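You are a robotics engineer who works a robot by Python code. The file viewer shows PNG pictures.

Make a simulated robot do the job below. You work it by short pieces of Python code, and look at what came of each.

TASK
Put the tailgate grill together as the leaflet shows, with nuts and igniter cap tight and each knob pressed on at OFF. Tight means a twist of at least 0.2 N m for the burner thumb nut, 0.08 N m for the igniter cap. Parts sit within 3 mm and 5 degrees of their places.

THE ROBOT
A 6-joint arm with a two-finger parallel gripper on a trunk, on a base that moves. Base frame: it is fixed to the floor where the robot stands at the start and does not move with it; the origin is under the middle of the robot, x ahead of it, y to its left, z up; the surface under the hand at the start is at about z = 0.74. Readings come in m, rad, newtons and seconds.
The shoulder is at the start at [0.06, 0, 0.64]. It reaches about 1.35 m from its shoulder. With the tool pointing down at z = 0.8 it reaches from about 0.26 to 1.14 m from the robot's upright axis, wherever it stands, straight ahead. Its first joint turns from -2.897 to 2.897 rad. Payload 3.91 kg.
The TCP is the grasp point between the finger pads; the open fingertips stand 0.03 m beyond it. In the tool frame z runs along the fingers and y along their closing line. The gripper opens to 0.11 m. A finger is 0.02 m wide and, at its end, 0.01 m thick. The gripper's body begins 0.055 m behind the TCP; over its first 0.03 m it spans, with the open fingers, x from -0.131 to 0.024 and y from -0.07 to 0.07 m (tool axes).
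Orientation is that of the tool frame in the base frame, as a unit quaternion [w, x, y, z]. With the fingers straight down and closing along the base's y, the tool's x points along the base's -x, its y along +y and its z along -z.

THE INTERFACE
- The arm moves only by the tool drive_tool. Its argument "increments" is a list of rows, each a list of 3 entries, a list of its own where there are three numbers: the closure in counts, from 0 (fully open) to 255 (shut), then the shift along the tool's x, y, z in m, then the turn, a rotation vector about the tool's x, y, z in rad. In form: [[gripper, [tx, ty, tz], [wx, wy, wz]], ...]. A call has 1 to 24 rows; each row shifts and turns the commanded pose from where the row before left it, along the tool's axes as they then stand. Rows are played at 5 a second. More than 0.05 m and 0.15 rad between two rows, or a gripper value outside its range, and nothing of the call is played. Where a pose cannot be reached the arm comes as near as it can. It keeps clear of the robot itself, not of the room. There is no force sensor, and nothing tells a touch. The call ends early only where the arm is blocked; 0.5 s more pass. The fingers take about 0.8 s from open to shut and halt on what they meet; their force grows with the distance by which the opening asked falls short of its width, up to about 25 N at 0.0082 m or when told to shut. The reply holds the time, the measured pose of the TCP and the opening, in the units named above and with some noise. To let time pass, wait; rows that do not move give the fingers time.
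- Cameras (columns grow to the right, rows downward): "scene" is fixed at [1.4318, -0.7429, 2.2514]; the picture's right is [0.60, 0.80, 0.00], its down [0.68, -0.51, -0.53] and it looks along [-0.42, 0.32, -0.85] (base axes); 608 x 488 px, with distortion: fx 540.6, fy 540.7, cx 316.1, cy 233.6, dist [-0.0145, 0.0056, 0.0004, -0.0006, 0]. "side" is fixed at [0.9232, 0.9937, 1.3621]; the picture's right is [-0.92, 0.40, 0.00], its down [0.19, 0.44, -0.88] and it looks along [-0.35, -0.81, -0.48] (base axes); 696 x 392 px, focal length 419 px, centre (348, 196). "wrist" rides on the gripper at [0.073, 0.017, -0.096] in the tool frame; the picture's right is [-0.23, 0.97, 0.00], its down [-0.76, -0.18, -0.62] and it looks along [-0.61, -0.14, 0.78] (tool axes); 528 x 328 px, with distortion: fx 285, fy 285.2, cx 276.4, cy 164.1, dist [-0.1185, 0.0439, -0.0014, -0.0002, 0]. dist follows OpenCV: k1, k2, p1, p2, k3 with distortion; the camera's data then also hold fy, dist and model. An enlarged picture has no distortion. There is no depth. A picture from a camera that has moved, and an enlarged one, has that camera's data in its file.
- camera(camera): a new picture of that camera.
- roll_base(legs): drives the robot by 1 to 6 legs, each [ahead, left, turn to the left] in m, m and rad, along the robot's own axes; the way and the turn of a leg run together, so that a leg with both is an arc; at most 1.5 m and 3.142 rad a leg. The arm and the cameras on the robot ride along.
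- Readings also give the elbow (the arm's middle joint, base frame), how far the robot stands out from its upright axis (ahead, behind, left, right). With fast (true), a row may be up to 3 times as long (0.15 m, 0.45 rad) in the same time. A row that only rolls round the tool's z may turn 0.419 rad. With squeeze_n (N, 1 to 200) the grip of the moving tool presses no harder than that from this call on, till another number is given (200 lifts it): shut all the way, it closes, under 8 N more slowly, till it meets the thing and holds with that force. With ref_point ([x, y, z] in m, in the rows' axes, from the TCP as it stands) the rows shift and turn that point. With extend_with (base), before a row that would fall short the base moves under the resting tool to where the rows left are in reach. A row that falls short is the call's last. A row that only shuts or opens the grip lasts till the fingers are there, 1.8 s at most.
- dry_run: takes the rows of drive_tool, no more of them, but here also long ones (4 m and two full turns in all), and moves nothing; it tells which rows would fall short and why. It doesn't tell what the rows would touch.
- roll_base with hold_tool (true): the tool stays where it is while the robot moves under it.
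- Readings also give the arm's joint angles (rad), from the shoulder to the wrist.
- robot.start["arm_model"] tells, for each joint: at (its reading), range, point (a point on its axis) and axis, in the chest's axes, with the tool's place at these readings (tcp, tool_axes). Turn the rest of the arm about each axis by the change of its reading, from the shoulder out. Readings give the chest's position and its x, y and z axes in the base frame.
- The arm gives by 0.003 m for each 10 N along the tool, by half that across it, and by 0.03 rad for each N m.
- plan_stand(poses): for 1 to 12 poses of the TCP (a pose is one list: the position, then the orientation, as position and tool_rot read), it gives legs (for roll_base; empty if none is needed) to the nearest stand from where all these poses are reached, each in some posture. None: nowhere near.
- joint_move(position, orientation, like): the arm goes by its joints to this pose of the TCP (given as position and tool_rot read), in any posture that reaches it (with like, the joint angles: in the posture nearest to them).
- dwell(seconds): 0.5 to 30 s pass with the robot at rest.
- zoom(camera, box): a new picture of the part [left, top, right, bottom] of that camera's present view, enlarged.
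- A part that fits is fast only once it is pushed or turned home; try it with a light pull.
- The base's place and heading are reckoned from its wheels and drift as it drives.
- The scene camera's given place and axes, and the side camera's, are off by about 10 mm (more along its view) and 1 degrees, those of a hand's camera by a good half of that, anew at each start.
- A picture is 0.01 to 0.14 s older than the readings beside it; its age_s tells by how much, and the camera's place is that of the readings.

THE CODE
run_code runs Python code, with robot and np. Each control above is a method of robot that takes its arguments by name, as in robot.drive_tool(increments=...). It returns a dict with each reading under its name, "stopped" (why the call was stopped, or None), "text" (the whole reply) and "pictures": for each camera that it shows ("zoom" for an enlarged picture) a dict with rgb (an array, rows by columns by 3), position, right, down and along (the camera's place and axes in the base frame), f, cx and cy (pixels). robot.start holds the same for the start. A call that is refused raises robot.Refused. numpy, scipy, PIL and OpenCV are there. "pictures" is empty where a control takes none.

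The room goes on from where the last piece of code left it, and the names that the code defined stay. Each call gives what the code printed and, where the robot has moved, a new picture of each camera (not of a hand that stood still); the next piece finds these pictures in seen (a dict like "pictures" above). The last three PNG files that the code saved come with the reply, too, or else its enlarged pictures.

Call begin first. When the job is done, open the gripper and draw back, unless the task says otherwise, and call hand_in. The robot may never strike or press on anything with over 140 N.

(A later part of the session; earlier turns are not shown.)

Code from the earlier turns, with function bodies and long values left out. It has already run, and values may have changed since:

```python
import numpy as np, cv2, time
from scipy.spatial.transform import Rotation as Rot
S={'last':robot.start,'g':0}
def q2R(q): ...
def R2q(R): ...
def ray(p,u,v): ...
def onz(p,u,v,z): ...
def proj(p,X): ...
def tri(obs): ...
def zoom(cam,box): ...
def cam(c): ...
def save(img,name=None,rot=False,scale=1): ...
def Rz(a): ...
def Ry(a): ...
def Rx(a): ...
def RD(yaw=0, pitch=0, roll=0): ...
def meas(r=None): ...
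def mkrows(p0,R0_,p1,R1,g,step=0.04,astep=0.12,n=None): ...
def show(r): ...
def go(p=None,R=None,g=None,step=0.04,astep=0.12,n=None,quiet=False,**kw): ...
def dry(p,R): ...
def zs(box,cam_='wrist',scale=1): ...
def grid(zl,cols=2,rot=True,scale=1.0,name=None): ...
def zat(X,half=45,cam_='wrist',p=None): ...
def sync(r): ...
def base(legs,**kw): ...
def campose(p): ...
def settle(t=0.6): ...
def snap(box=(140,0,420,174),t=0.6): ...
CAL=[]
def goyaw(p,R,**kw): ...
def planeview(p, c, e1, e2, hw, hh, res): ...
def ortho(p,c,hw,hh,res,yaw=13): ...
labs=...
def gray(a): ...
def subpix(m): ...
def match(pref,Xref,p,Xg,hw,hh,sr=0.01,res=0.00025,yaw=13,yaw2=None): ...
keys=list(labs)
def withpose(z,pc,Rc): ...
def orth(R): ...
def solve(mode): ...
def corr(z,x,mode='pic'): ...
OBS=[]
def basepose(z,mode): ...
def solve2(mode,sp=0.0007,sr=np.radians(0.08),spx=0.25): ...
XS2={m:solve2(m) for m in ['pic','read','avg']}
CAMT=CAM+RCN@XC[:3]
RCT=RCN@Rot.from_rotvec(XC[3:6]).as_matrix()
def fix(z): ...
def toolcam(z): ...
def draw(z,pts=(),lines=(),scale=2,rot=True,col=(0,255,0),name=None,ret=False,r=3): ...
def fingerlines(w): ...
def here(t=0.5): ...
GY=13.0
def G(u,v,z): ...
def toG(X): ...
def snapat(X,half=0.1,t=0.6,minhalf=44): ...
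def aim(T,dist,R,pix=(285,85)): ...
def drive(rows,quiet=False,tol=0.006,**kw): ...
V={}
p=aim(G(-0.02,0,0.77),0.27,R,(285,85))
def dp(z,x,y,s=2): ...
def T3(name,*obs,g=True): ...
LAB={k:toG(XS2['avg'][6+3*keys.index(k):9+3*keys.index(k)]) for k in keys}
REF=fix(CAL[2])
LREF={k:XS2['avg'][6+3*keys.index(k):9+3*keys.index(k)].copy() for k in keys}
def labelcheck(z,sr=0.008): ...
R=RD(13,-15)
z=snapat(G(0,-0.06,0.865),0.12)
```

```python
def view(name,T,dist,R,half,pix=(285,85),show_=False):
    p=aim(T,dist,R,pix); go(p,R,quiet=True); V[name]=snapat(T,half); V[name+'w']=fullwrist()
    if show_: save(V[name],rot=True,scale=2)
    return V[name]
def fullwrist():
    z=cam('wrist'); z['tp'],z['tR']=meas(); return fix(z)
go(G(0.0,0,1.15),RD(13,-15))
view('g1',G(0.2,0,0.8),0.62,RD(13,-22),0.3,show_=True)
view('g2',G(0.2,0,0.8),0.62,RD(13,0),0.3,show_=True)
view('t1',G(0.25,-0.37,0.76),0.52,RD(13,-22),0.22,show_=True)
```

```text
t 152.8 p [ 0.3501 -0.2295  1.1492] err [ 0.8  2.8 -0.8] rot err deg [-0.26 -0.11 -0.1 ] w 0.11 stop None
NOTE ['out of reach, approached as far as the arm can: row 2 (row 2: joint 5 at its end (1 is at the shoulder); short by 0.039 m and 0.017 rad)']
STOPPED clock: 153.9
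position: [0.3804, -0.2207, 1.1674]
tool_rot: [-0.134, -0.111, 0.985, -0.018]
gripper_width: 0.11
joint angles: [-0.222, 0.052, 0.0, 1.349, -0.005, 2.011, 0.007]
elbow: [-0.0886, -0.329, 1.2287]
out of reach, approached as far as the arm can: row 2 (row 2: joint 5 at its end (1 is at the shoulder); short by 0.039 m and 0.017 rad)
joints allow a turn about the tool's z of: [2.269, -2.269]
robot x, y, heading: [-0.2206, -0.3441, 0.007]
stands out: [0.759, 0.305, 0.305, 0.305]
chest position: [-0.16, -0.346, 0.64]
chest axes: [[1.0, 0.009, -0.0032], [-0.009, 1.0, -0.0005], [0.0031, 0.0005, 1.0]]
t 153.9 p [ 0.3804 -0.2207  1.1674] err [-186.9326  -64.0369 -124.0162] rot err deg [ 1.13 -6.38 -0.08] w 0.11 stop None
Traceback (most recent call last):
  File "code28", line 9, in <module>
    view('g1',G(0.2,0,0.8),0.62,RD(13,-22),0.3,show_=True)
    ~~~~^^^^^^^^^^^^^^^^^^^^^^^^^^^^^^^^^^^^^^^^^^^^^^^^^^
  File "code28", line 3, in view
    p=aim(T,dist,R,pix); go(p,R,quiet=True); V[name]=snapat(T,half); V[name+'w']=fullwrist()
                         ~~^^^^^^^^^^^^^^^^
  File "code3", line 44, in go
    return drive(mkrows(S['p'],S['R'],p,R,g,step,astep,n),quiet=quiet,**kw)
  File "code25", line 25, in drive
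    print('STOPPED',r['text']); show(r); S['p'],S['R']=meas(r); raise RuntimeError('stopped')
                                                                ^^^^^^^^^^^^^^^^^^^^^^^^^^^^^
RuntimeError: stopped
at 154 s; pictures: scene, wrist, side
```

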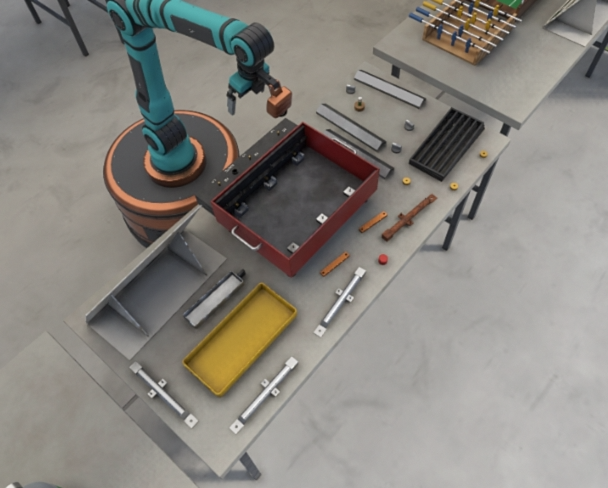

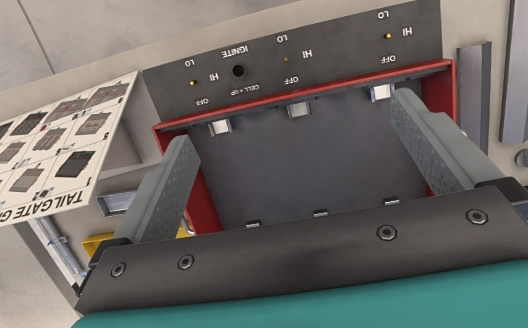

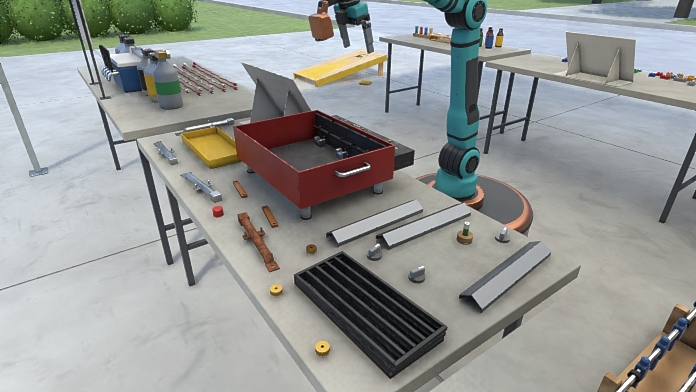

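```python
def dryok(p,R,verbose=True):
    rv=Rot.from_matrix(S['R'].T@R).as_rotvec()
    r=robot.dry_run(increments=[[S['g'],[float(x) for x in S['R'].T@(np.array(p)-S['p'])],[float(x) for x in rv]]])
    ok='every row is in reach' in r['text']
    if not ok and verbose: print(r['text'])
    return ok
def dryrows(rows):
    r=robot.dry_run(increments=rows[:24]); ok='every row is in reach' in r['text']
    if not ok: print(r['text'])
    return ok
CHECK=[None]
def go(p=None,R=None,g=None,step=0.04,astep=0.12,n=None,quiet=False,chk=True,**kw):
    p=S['p'] if p is None else np.array(p,float); R=S['R'] if R is None else R; g=S['g'] if g is None else g
    rows=mkrows(S['p'],S['R'],p,R,g,step,astep,n)
    if np.linalg.norm(p-S['p'])>0.004 or Rot.from_matrix(S['R'].T@R).magnitude()>0.02:
        if not dryrows(rows if len(rows)<=24 else mkrows(S['p'],S['R'],p,R,g,n=24)): raise RuntimeError('not in reach')
    if chk and CHECK[0]: CHECK[0](p,R,g)
    return drive(rows,quiet=quiet,**kw)
go(R=RD(13,0))
view('g1',G(0.2,0,0.8),0.6,RD(13,0),0.3,pix=(285,80),show_=True)
view('g2',G(0.2,0,0.8),0.6,RD(103,0),0.36,pix=(285,100),show_=True)
view('t1',G(0.27,-0.37,0.76),0.55,RD(103,0),0.22,pix=(285,80),show_=True)
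```

```text
t 155.0 p [ 0.3809 -0.2212  1.1678] err [ 0.5 -0.5  0.4] rot err deg [ 0.32  0.27 -0.14] w 0.11 stop None
would fall short: row 6, 7, 8, 9 (row 6: joint 5 at its end (1 is at the shoulder); short by 0.025 m and 0.0 rad; no clear posture reaches the last pose from here; it does with the base 0.2 m ahead and 0.0 to the left; with extend_with the robot looks for a place from which the rows are in reach)
Traceback (most recent call last):
  File "code29", line 23, in <module>
    view('t1',G(0.27,-0.37,0.76),0.55,RD(103,0),0.22,pix=(285,80),show_=True)
    ~~~~^^^^^^^^^^^^^^^^^^^^^^^^^^^^^^^^^^^^^^^^^^^^^^^^^^^^^^^^^^^^^^^^^^^^^
  File "code28", line 3, in view
    p=aim(T,dist,R,pix); go(p,R,quiet=True); V[name]=snapat(T,half); V[name+'w']=fullwrist()
                         ~~^^^^^^^^^^^^^^^^
  File "code29", line 17, in go
    if not dryrows(rows if len(rows)<=24 else mkrows(S['p'],S['R'],p,R,g,n=24)): raise RuntimeError('not in reach')
                                                                                 ^^^^^^^^^^^^^^^^^^^^^^^^^^^^^^^^^^
RuntimeError: not in reach
at 162 s; pictures: scene, wrist, side, im28.png, im29.png
```

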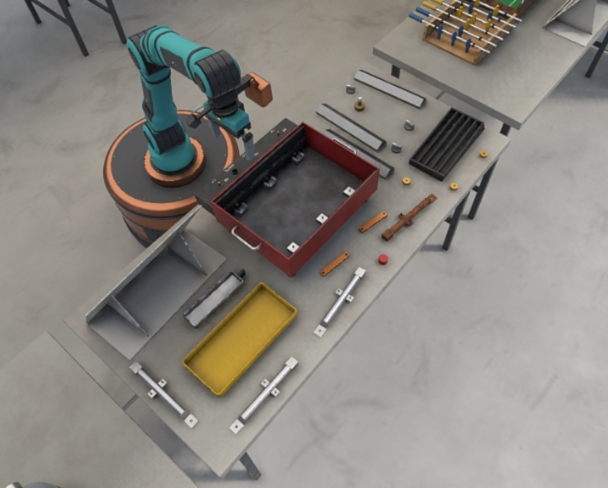

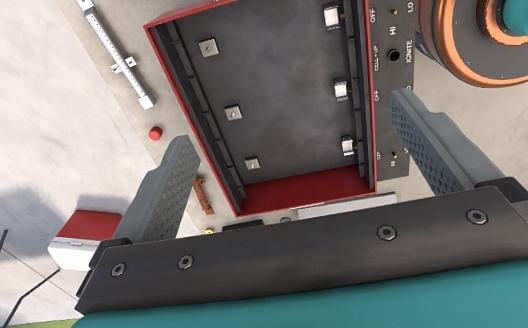

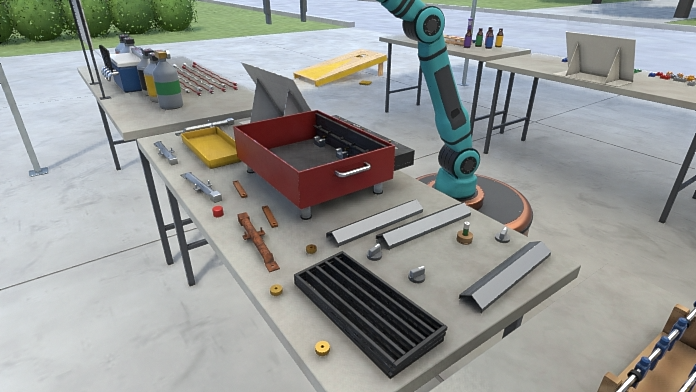

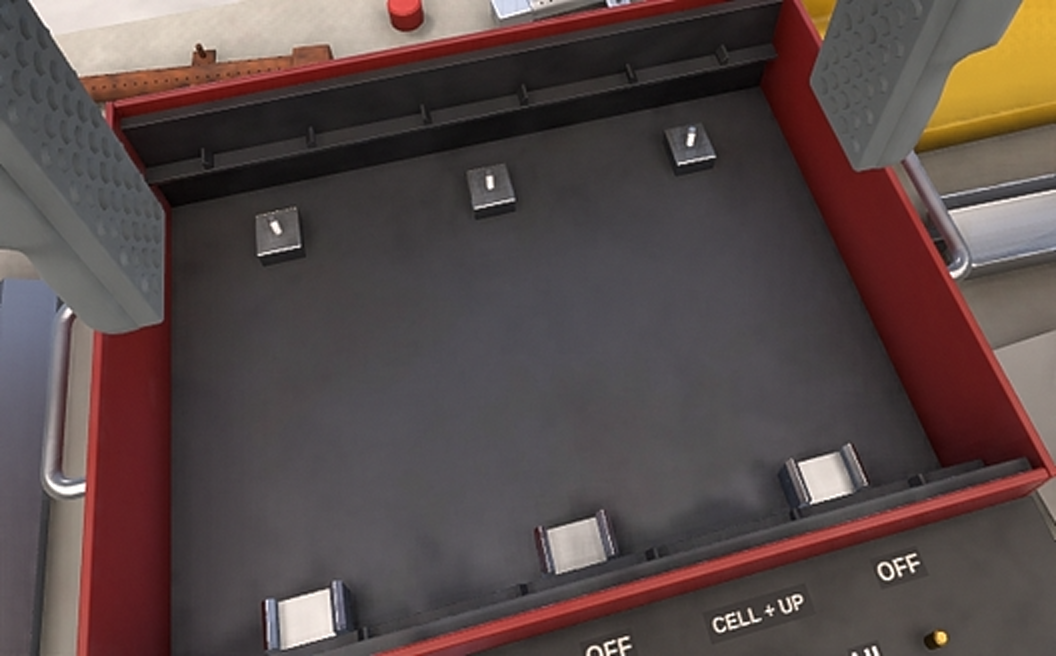

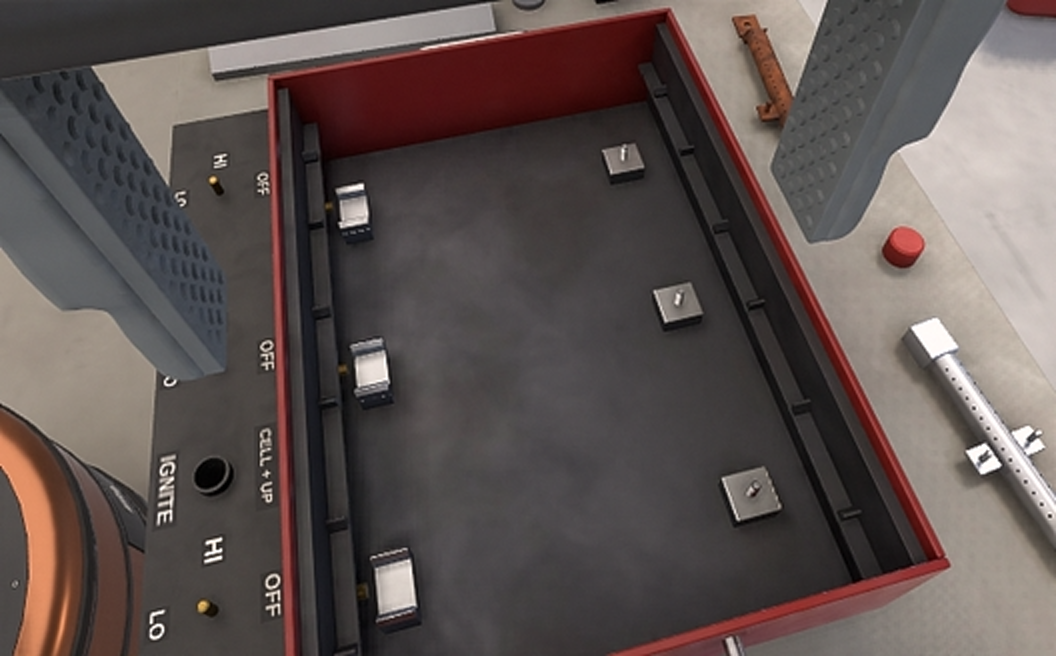

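```python
T3('stud mid',('g1',490,177),('g2',680,292))
T3('stud L',('g1',274,222),('g2',626,147))
T3('stud R',('g1',692,130),('g2',756,484))
T3('rim FR',('g1',1056,478),('g1',1056,478),('g1',1056,478)) if False else None
T3('rim BL',('g1',104,103),('g2',669,10))
T3('floor BL',('g1',172,208),('g1',172,208),('g2',668,100))
go(G(0.2,-0.05,1.1),RD(103,0))
view('s1',G(0.31,0,0.82),0.32,RD(103,0),0.075,pix=(285,110),show_=True)
view('c1',G(0.075,0,0.82),0.32,RD(103,0),0.075,pix=(285,110),show_=True)
view('c2',G(0.075,0,0.82),0.34,RD(-150,0),0.075,pix=(285,130),show_=False) if False else None
view('s2',G(0.31,0,0.82),0.32,RD(13,0),0.075,pix=(285,110),show_=True)
```

```text
stud mid [ 0.3115 -0.0003  0.8229] res mm [1.3 1.3]
stud L [0.3132 0.14   0.822 ] res mm [1.8 1.8]
stud R [ 0.312  -0.1398  0.8262] res mm [0.6 0.6]
rim BL [0.3715 0.2184 0.8953] res mm [1.1 1.1]
floor BL [0.3792 0.2219 0.7672] res mm [4.5 4.5 9.1]
t 163.8 p [ 0.5561 -0.2359  1.1009] err [0.6784 0.1283 0.9   ] rot err deg [ 0.21  0.27 -0.18] w 0.11 stop None
at 172 s; pictures: scene, wrist, side, im30.png, im31.png, im32.png
```

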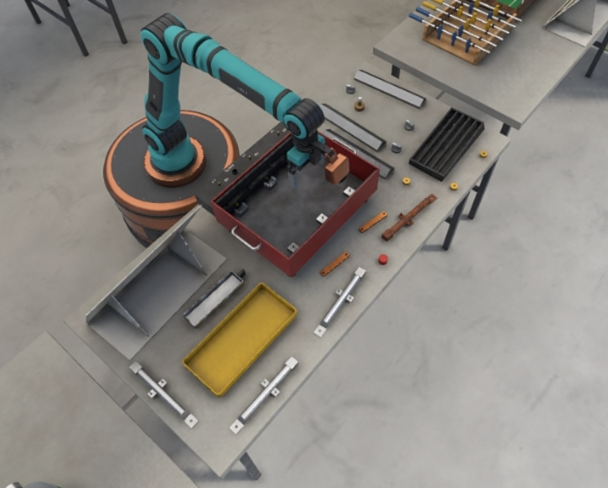

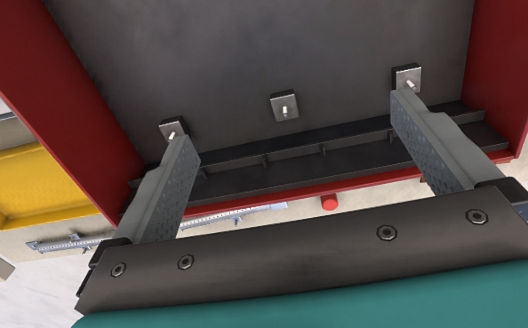

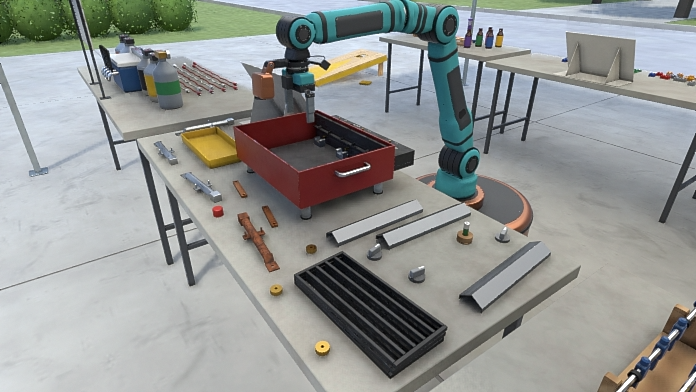

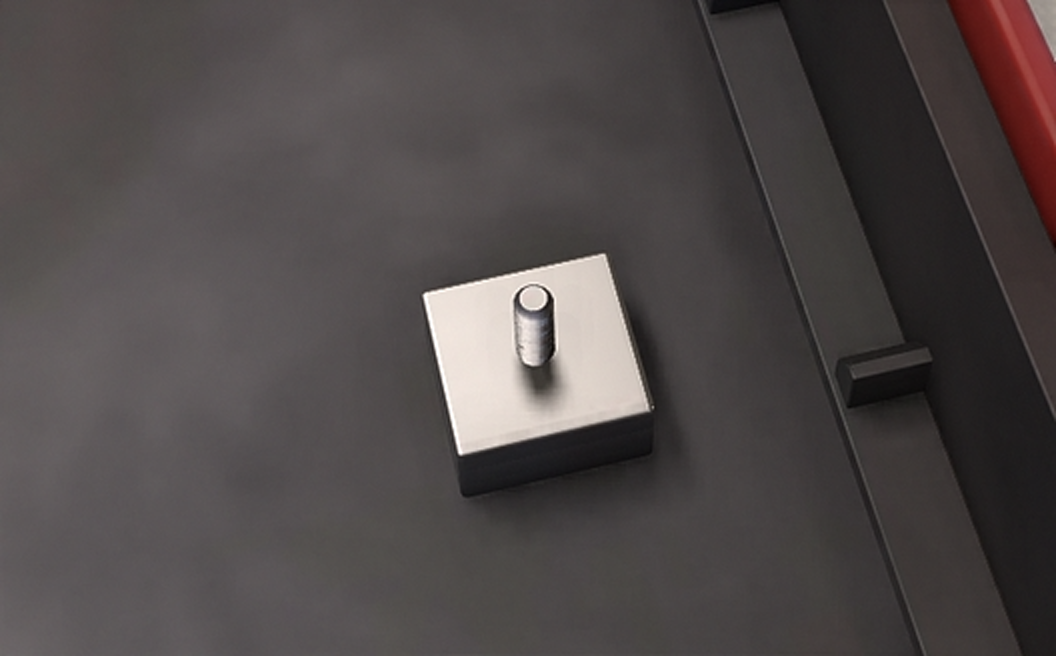

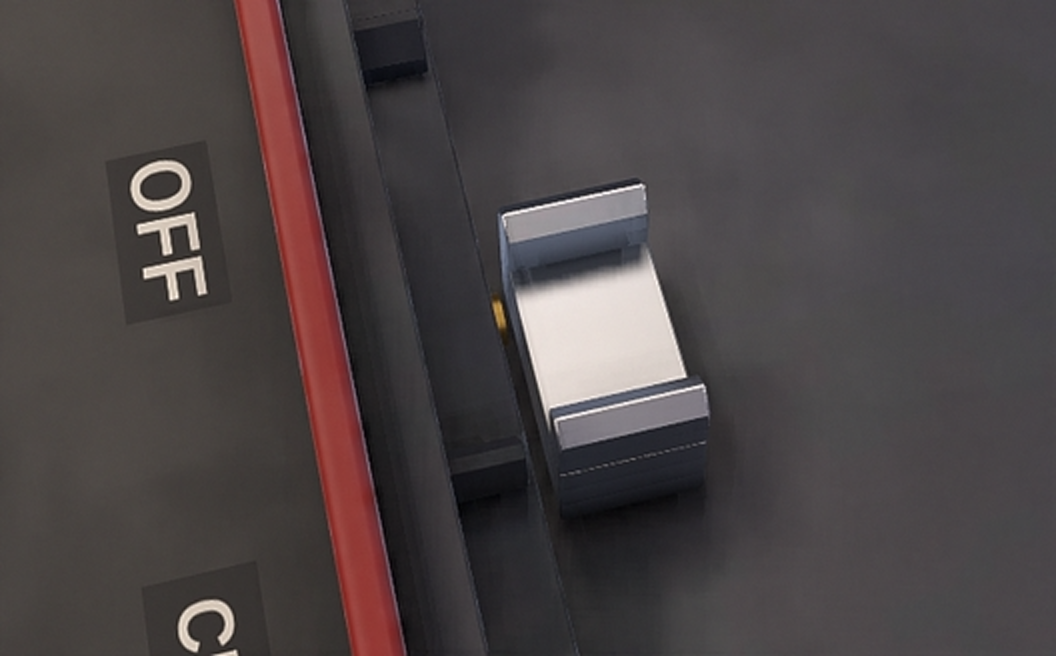

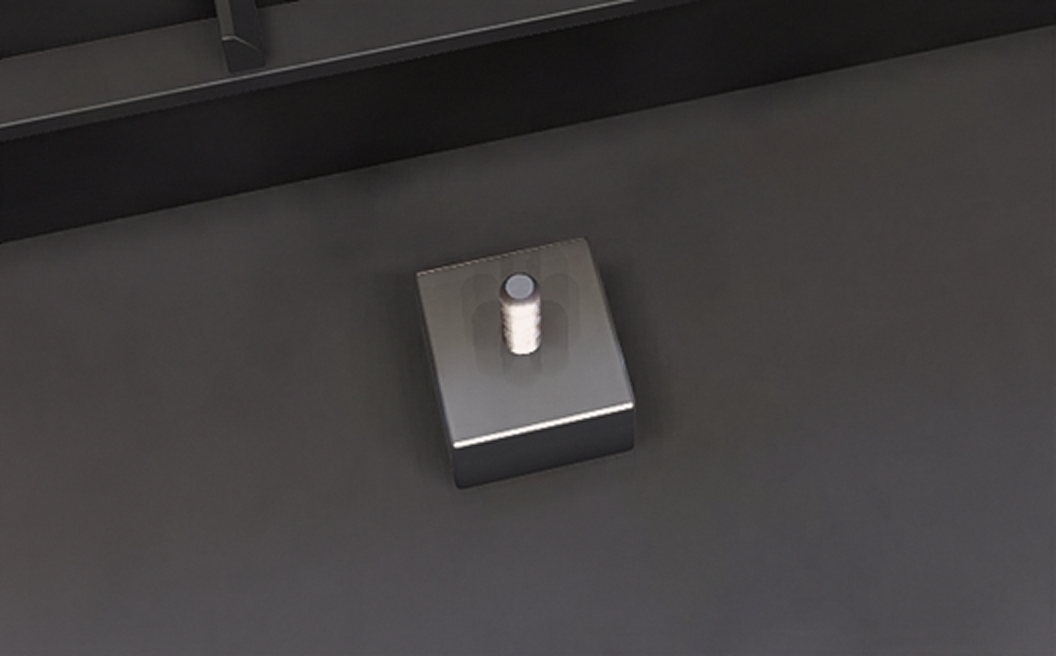

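```python
view('s3',G(0.31,0,0.82),0.32,RD(-77,0),0.075,pix=(285,110),show_=True)
view('c3',G(0.075,0,0.82),0.32,RD(-77,0),0.075,pix=(285,110),show_=True)
view('c2',G(0.075,0,0.83),0.32,RD(-150,0),0.085,pix=(285,130),show_=True)
print(S['last']['joint angles'])
```

```text
[-0.225, 0.143, 0.0, 1.534, 0.003, 1.464, 2.85]
at 182 s; pictures: scene, wrist, side, im33.png, im34.png, im35.png
```

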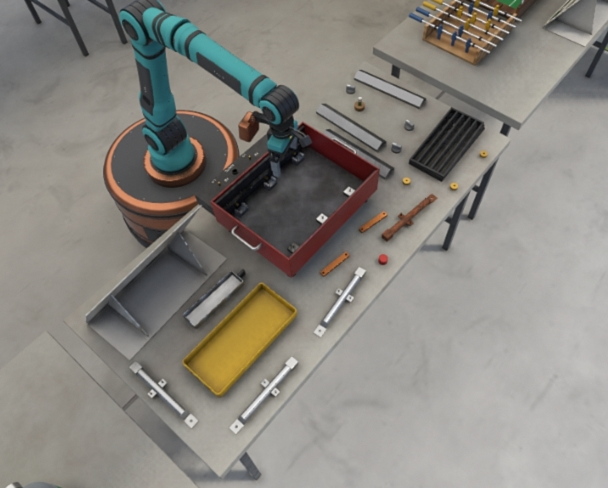

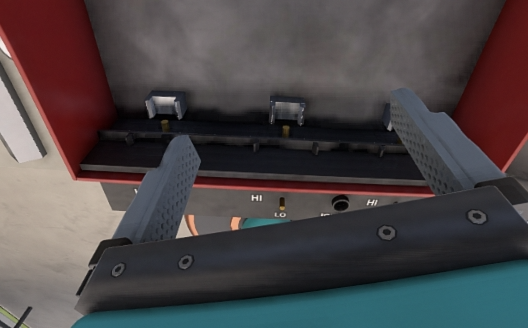

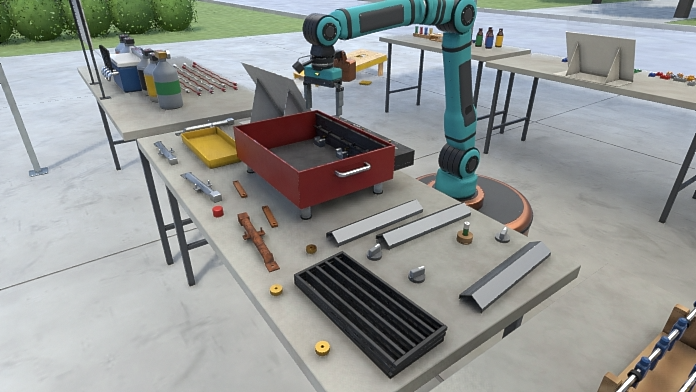

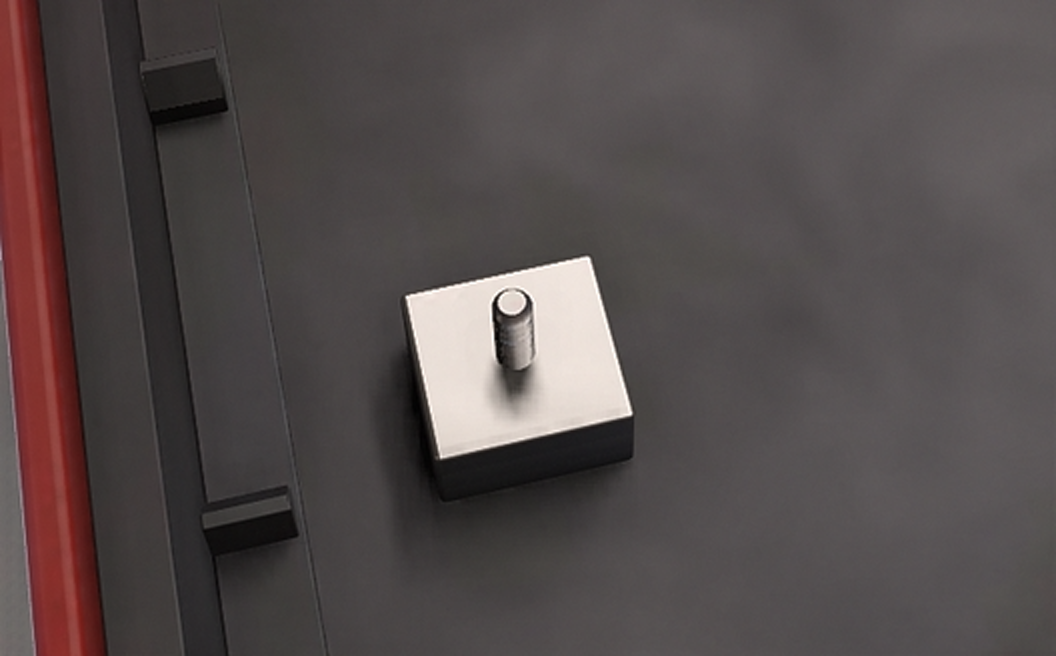

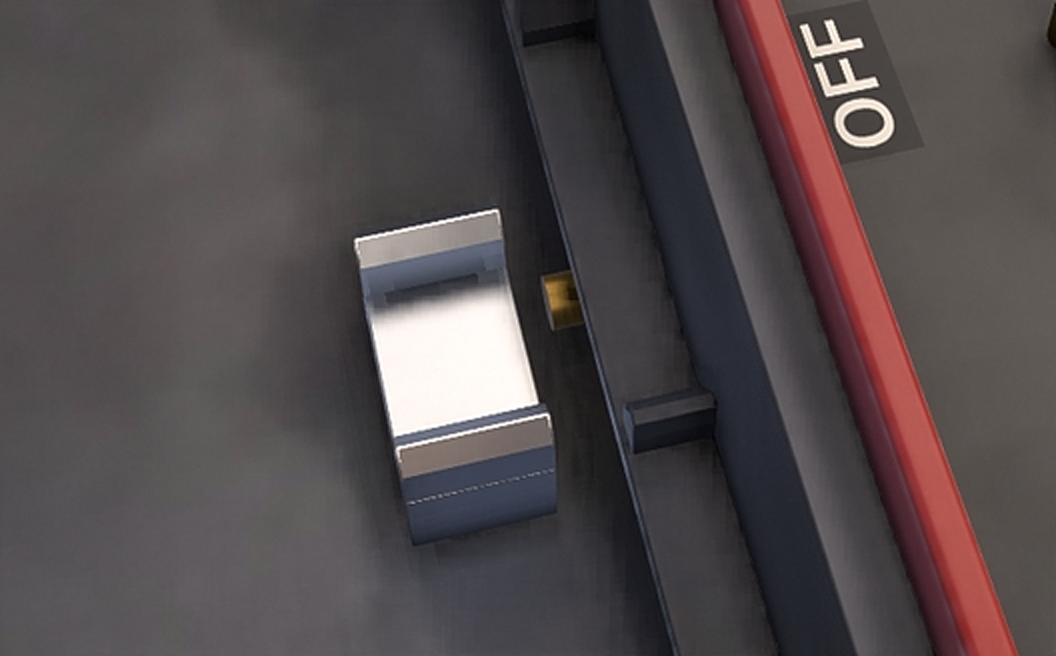

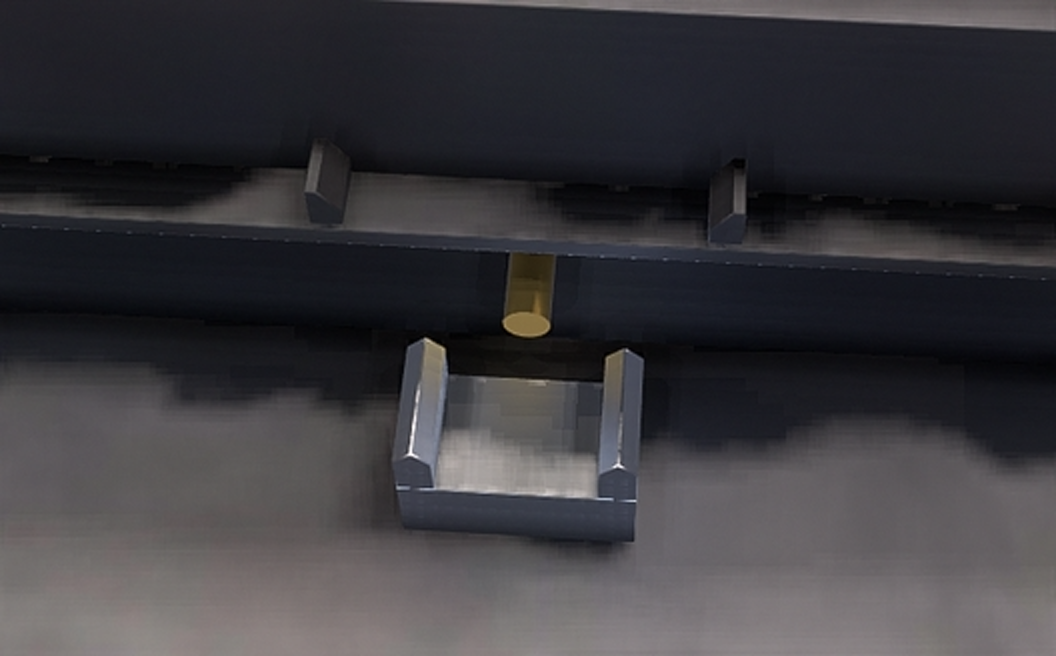

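```python
T3('stud',('s1',533,297),('s2',520,286),('s3',512,302))
T3('pad -+',('s1',423,295),('s2',453,445),('s3',633,415))
T3('pad ++',('s1',605,254),('s2',417,273),('s3',438,459))
T3('pad +-',('s1',653,409),('s2',586,238),('s3',406,296))
T3('pad --',('s1',458,455),('s2',633,404),('s3',589,256))
T3('floor',('s1',464,497),('s2',633,448))
T3('cr +v -u',('c1',503,215),('c3',549,415),('c2',625,349))
T3('cr +v +u',('c1',643,185),('c3',398,449),('c2',619,467))
T3('cr -v -u',('c1',556,421),('c3',498,211),('c2',426,339))
T3('cr -v +u',('c1',704,385),('c3',356,240),('c2',411,456))
T3('cr floor +u+v',('c1',645,245),('c2',599,496))
T3('cr floor -u-v',('c3',505,269),('c2',448,376))
T3('nozzle',('c3',546,302),('c2',526,324))
T3('peg -v +u',('c1',524,443),('c2',317,193))
T3('peg +v +u',('c3',632,405),('c2',733,213))
T3('peg +v -u',('c3',712,393),('c2',738,163))
T3('rpeg -v -u',('s1',846,364),('s3',215,48))
T3('rpeg -v +u',('s1',928,347),('s3',141,62))
T3('rpeg +v -u',('s2',236,37),('s3',288,493))
go(G(0.2,0,1.1),RD(-60,0))
go(G(0.27,-0.3,1.1),RD(13,0))
view('t1',G(0.27,-0.37,0.76),0.45,RD(13,0),0.17,pix=(285,70),show_=True)
```

```text
stud [ 0.3119 -0.0003  0.827 ] res mm [0.5 0.5 0.1]
pad -+ [0.2975 0.0131 0.8104] res mm [0.8 0.9 0.3]
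pad ++ [0.3262 0.013  0.8105] res mm [0.8 0.8 0.2]
pad +- [ 0.3262 -0.0137  0.8106] res mm [0.4 0.6 0.4]
pad -- [ 0.2975 -0.0138  0.8107] res mm [0.7 0.8 0.2]
floor [ 0.2975 -0.014   0.7957] res mm [0.6 0.6]
cr +v -u [0.0749 0.0159 0.8226] res mm [0.4 0.3 0.5]
cr +v +u [0.0963 0.0159 0.8224] res mm [0.4 0.2 0.5]
cr -v -u [ 0.0749 -0.0177  0.8225] res mm [0.5 0.3 0.6]
cr -v +u [ 0.0964 -0.0176  0.8226] res mm [0.3 0.2 0.4]
cr floor +u+v [0.0958 0.0126 0.8104] res mm [0.6 0.6]
cr floor -u-v [ 0.0752 -0.014   0.8114] res mm [0.2 0.2]
nozzle [ 0.0716 -0.0005  0.8241] res mm [0.2 0.2]
peg -v +u [ 0.0675 -0.0338  0.8534] res mm [0.4 0.4]
peg +v +u [0.0677 0.032  0.8548] res mm [0.1 0.1]
peg +v -u [0.0576 0.0327 0.8543] res mm [0.2 0.2]
rpeg -v -u [ 0.3455 -0.0339  0.8548] res mm [0.5 0.5]
rpeg -v +u [ 0.3561 -0.0341  0.8547] res mm [0.2 0.2]
rpeg +v -u [0.346  0.0327 0.8541] res mm [0.1 0.1]
t 185.1 p [ 0.5432 -0.1861  1.1013] err [-0.974   1.2098  1.3   ] rot err deg [ 0.31  0.08 -0.  ] w 0.11 stop None
t 188.6 p [ 0.6788 -0.4642  1.1   ] err [-1.0652 -0.3258  0.    ] rot err deg [ 0.23  0.03 -0.03] w 0.11 stop None
at 190 s; pictures: scene, wrist, side, im36.png
```

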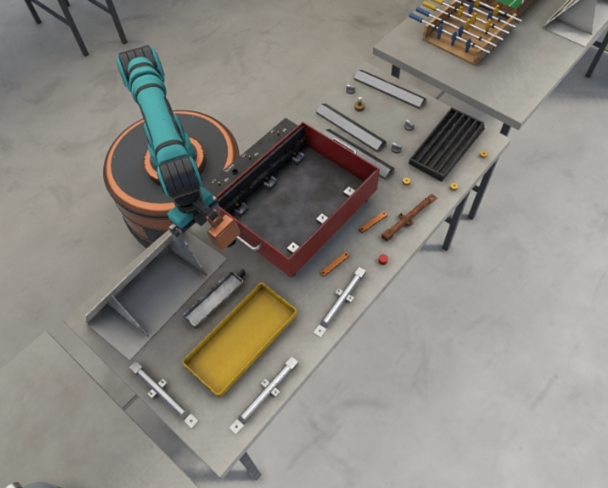

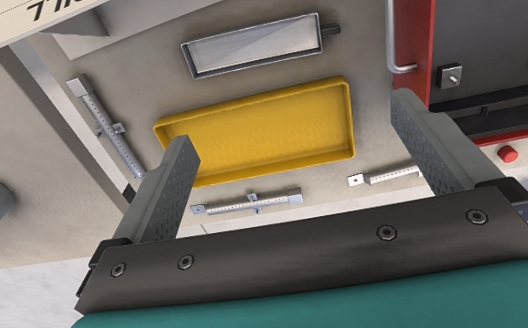

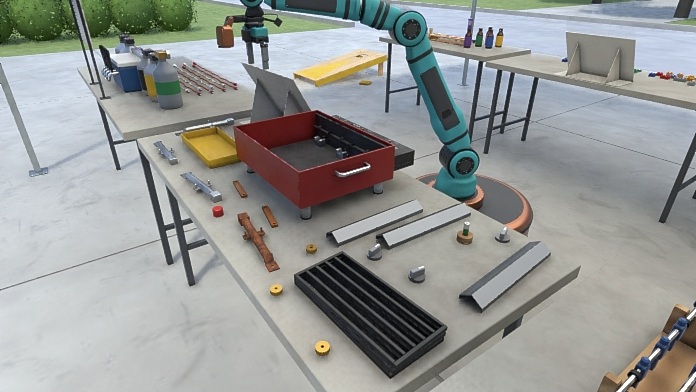

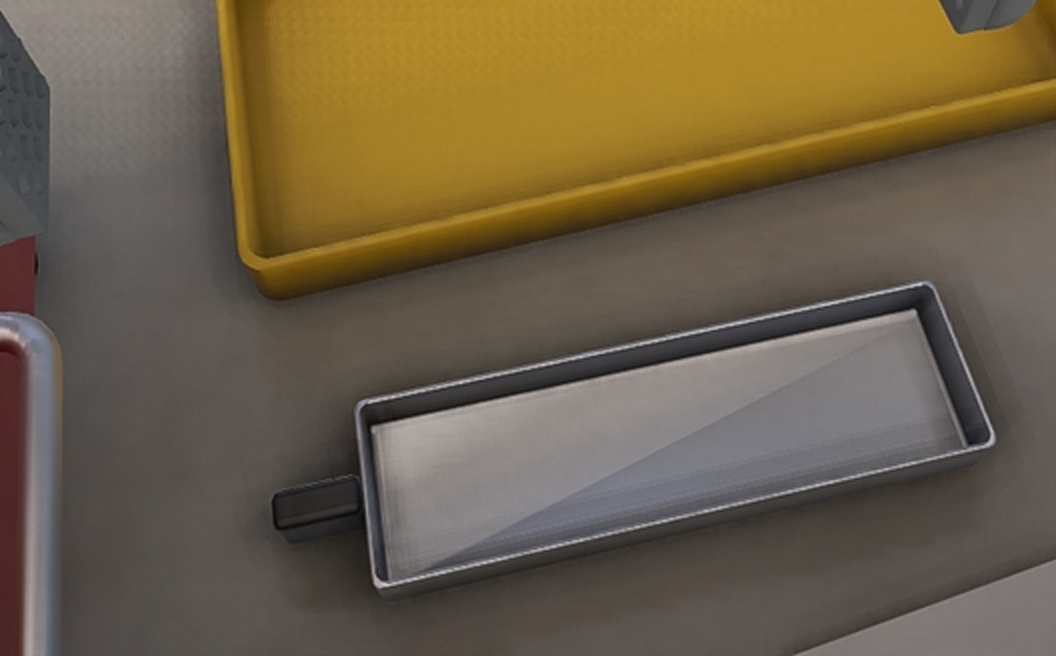

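```python
go(G(0.25,-0.33,1.12),RD(13,0))
view('t2',G(0.23,-0.36,0.76),0.5,RD(-77,0),0.2,pix=(285,90),show_=True)
save(V['t2w'],rot=True,scale=2)
go(G(0.2,-0.25,1.15),RD(-30,0))
go(G(0.0,-0.4,1.18),RD(13,0)); settle(); V['lw']=fullwrist(); save(V['lw'],rot=True,scale=2)
```

```text
t 191.4 p [ 0.6654 -0.4994  1.1205] err [-1.7264 -1.7956  0.5   ] rot err deg [ 0.11  0.01 -0.03] w 0.11 stop None
t 197.3 p [ 0.6004 -0.4305  1.1503] err [-0.0118  0.4023  0.3   ] rot err deg [ 0.03  0.11 -0.13] w 0.11 stop None
t 199.3 p [ 0.4385 -0.6233  1.1801] err [-0.7804 -1.252   0.1   ] rot err deg [ 0.35 -0.07 -0.14] w 0.11 stop None
at 200 s; pictures: scene, wrist, side, im37.png, im38.png, im39.png
```

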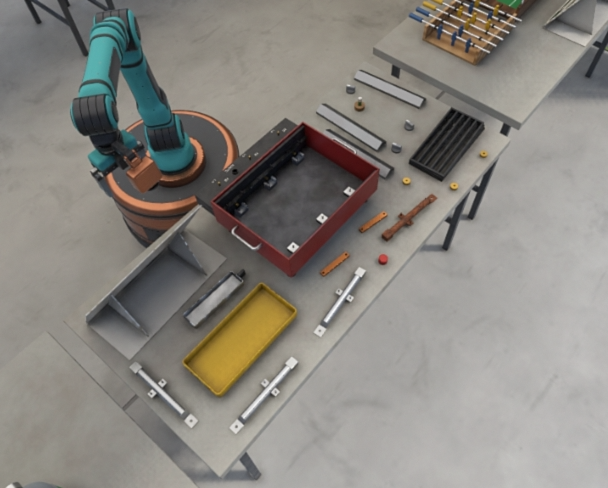

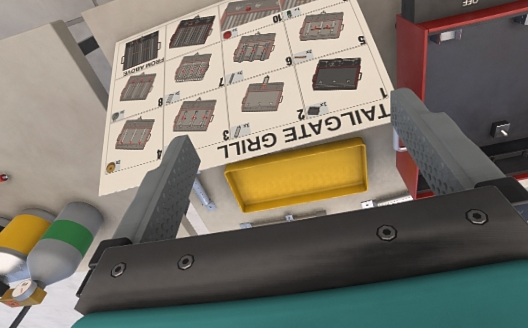

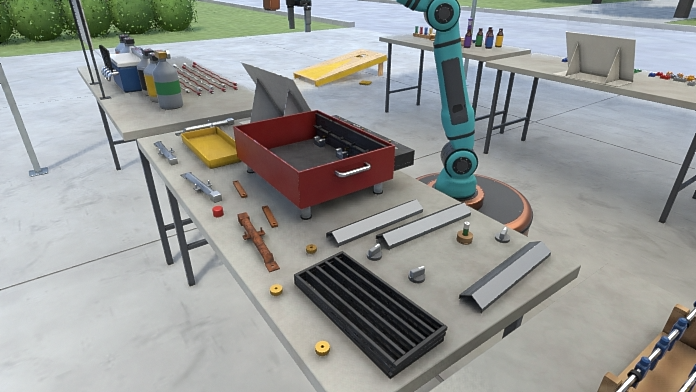

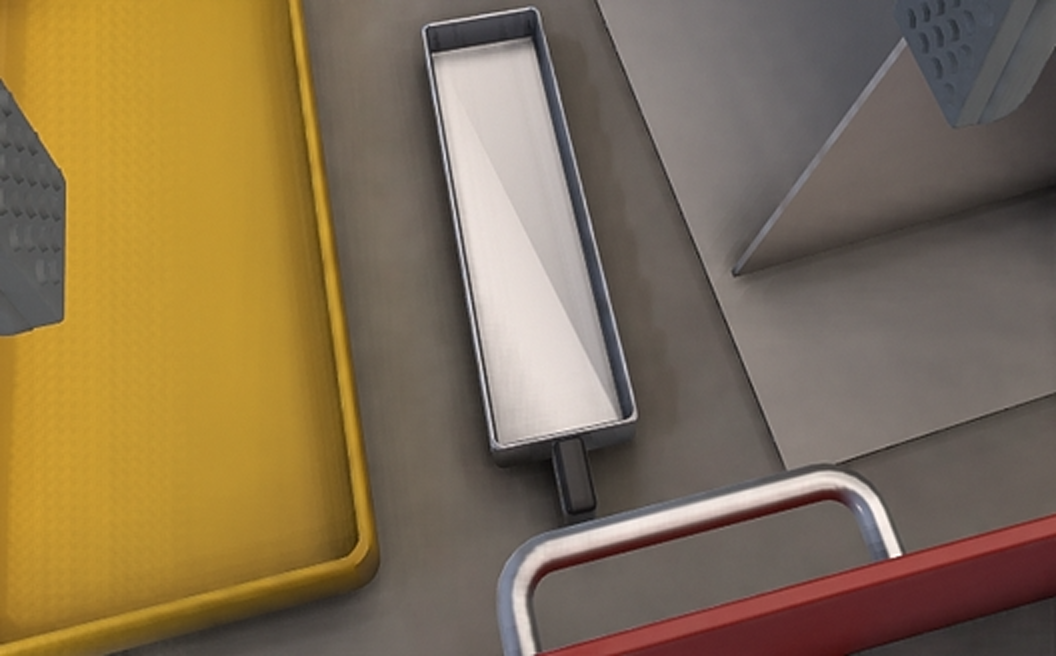

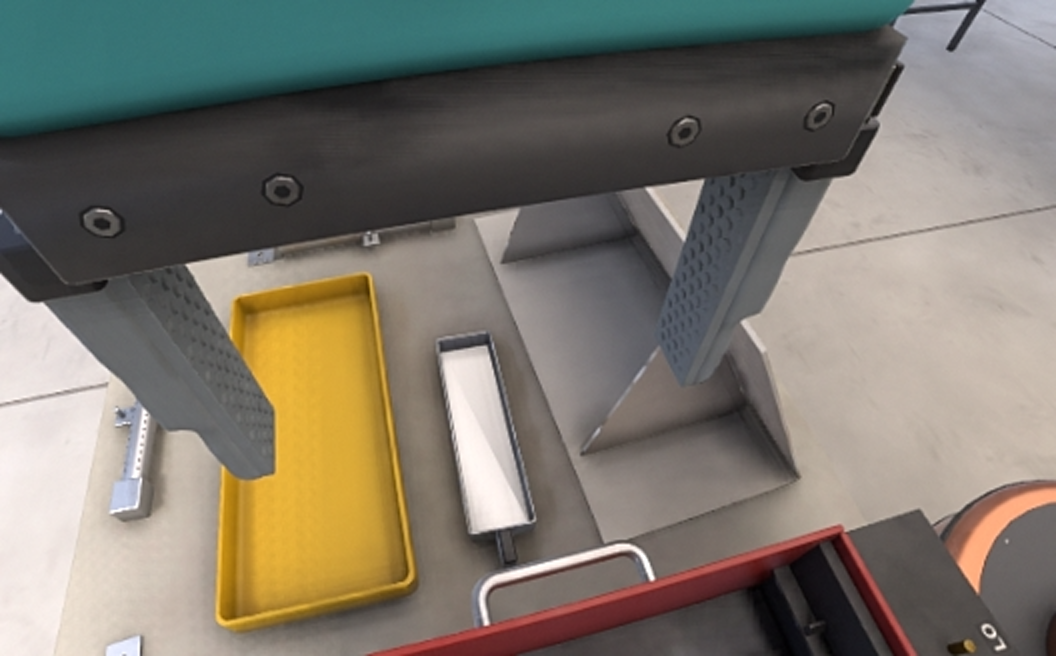

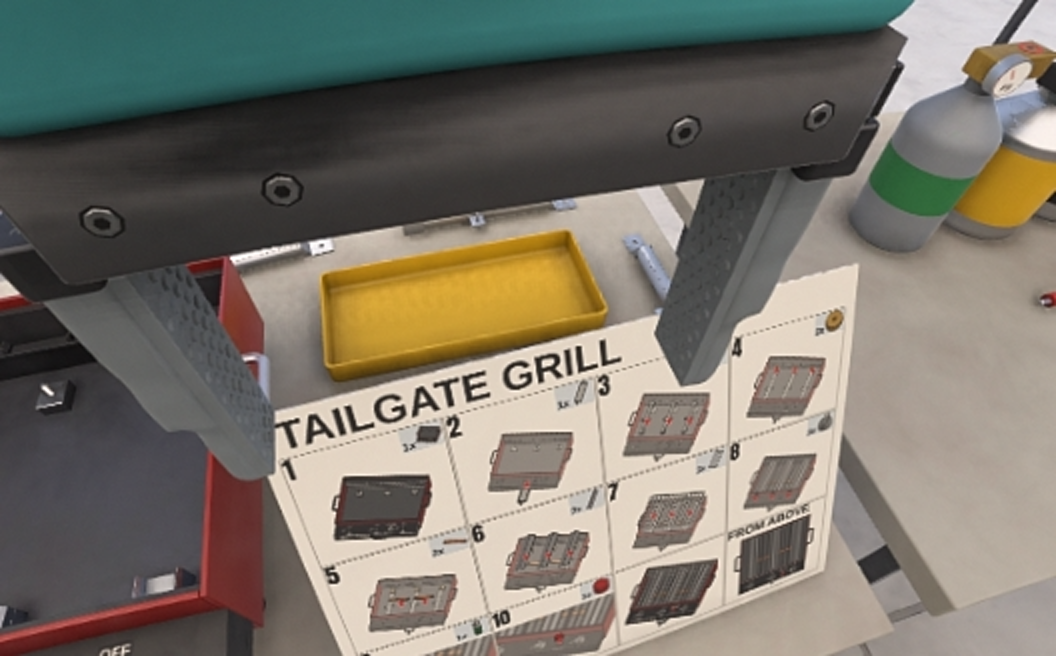

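```python
TR=[T3('++',('t1',356,402),('t2',491,449)),T3('+-',('t1',932,281),('t2',421,25)),T3('--',('t1',996,445),('t2',538,6)),T3('-+',('t1',376,589),('t2',638,419))]
T3('handle end',('t1',275,510),('t2',582,512))
T3('tray floor +-',('t1',915,310),('t2',433,54))
T3('tray bottom ++',('t1',383,600),('t2',636,436))
T3('yel -+',('t1',248,270),('t2',368,558))
def line_v(name,*obs):
    # line along v: find u,z
    A=[];b=[]
    for k,x,y in obs:
        o,d=ray(*dp(V[k],x,y)); o=toG(o); d=d@Rz(GY)
        n=np.array([d[2],-d[0]]); n/=np.linalg.norm(n); A.append(n); b.append(n@o[[0,2]])
    s=np.linalg.lstsq(np.array(A),np.array(b),rcond=None)[0]
    vs=[]
    for k,x,y in obs:
        o,d=ray(*dp(V[k],x,y)); o=toG(o); d=d@Rz(GY); t=((s-o[[0,2]])@d[[0,2]])/(d[[0,2]]@d[[0,2]]); vs.append(o[1]+t*d[1])
    print(name,'u,z',s,'res',((np.array(A)@s-np.array(b))*1000).round(1),'v',np.array(vs))
line_v('leaflet top',('lw',275,410),('lw',858,263),('t2w',764,349),('t2w',645,187))
T3('rim FR',('lw',201,597),('t2w',842,526),('g1',1056,478))
T3('panel FR corner',('t2w',920,510),('t2w',920,510),('g2w',0,0)) if False else None
print('panel corner',toG(onz(*dp(V['t2w'],920,510),0.865)))
print('stand foot',toG(onz(*dp(V['t2w'],604,541),0.742)),toG(onz(*dp(V['t2w'],799,478),0.742)),toG(onz(*dp(V['t2w'],582,453),0.742)))
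print('grill handle',[toG(onz(*dp(V['t2'],x,y),0.865)) for x,y in [(520,560),(860,480),(680,500)]])
T3('handle',('t1',35,335),('t2',520,565))
```

```text
++ [ 0.2538 -0.3104  0.7633] res mm [0.8 0.8]
+- [ 0.2468 -0.5085  0.7633] res mm [0.9 0.9]
-- [ 0.1919 -0.5052  0.7653] res mm [0.7 0.7]
-+ [ 0.1985 -0.3086  0.763 ] res mm [0.5 0.5]
handle end [ 0.2271 -0.2814  0.7635] res mm [0.3 0.3]
tray floor +- [ 0.2439 -0.5052  0.7442] res mm [0.3 0.3]
tray bottom ++ [ 0.1986 -0.3085  0.7444] res mm [0.4 0.4]
yel -+ [ 0.3023 -0.2815  0.7728] res mm [0.5 0.5]
leaflet top u,z [0.1131 1.0106] res [-8.6  8.4 -3.3  3.8] v [-0.2994 -0.6897 -0.2784 -0.4039]
rim FR [ 0.0443 -0.2151  0.8985] res mm [1.1 1.3 0.9]
panel corner [-0.0355 -0.2166  0.865 ]
stand foot [ 0.1454 -0.2847  0.742 ] [-0.0457 -0.2921  0.742 ] [ 0.1383 -0.3656  0.742 ]
grill handle [array([ 0.2541, -0.2469,  0.865 ]), array([ 0.1568, -0.2449,  0.865 ]), array([ 0.2075, -0.2517,  0.865 ])]
handle [ 0.2541 -0.2441  0.8704] res mm [0.6 0.6]
at 200 s; pictures: none, as the robot has not moved
```

```python
print('back of channel',[toG(onz(*dp(V[k],x,y),0.752)) for k,x,y in [('r1',323,186),('r2',320,151),('r1',578,134),('r2',583,98)]])
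go(G(0.15,-0.1,1.15),RD(13,0))
go(G(0.2,0.1,1.0),RD(-23,0)); settle()
sd=cam('side'); u,v=proj(sd,S['p']+[0,0,0.11]); print(u,v)
V['side1']=zoom('side',[u-130,max(0,v-75),u+130,max(0,v-75)+146]); save(V['side1'],scale=1.6); V['side1']['pose']=meas(); V['side1']['q']=S['last']['joint angles']
go(R=RD(67,0)); settle()
V['side2']=zoom('side',[u-130,max(0,v-75),u+130,max(0,v-75)+146]); save(V['side2'],scale=1.6); V['side2']['pose']=meas(); V['side2']['q']=S['last']['joint angles']
```

```text
back of channel [array([0.1706, 0.0279, 0.752 ]), array([0.1771, 0.0288, 0.752 ]), array([ 0.1692, -0.0299,  0.752 ]), array([ 0.1749, -0.0301,  0.752 ])]
t 203.0 p [ 0.5173 -0.2982  1.1515] err [-0.6506 -2.2057  1.5   ] rot err deg [ 0.23  0.03 -0.26] w 0.11 stop None
t 205.0 p [ 0.522  -0.0886  1.002 ] err [0.3211 1.2728 2.    ] rot err deg [-0.14 -0.09 -0.07] w 0.11 stop None
325.70975843548285 73.56637459511346
t 208.9 p [ 0.5218 -0.0902  1.0023] err [ 0.1211 -0.3272  2.3   ] rot err deg [-0.06  0.1  -0.1 ] w 0.11 stop None
at 210 s; pictures: scene, wrist, side, im40.png, im41.png
```

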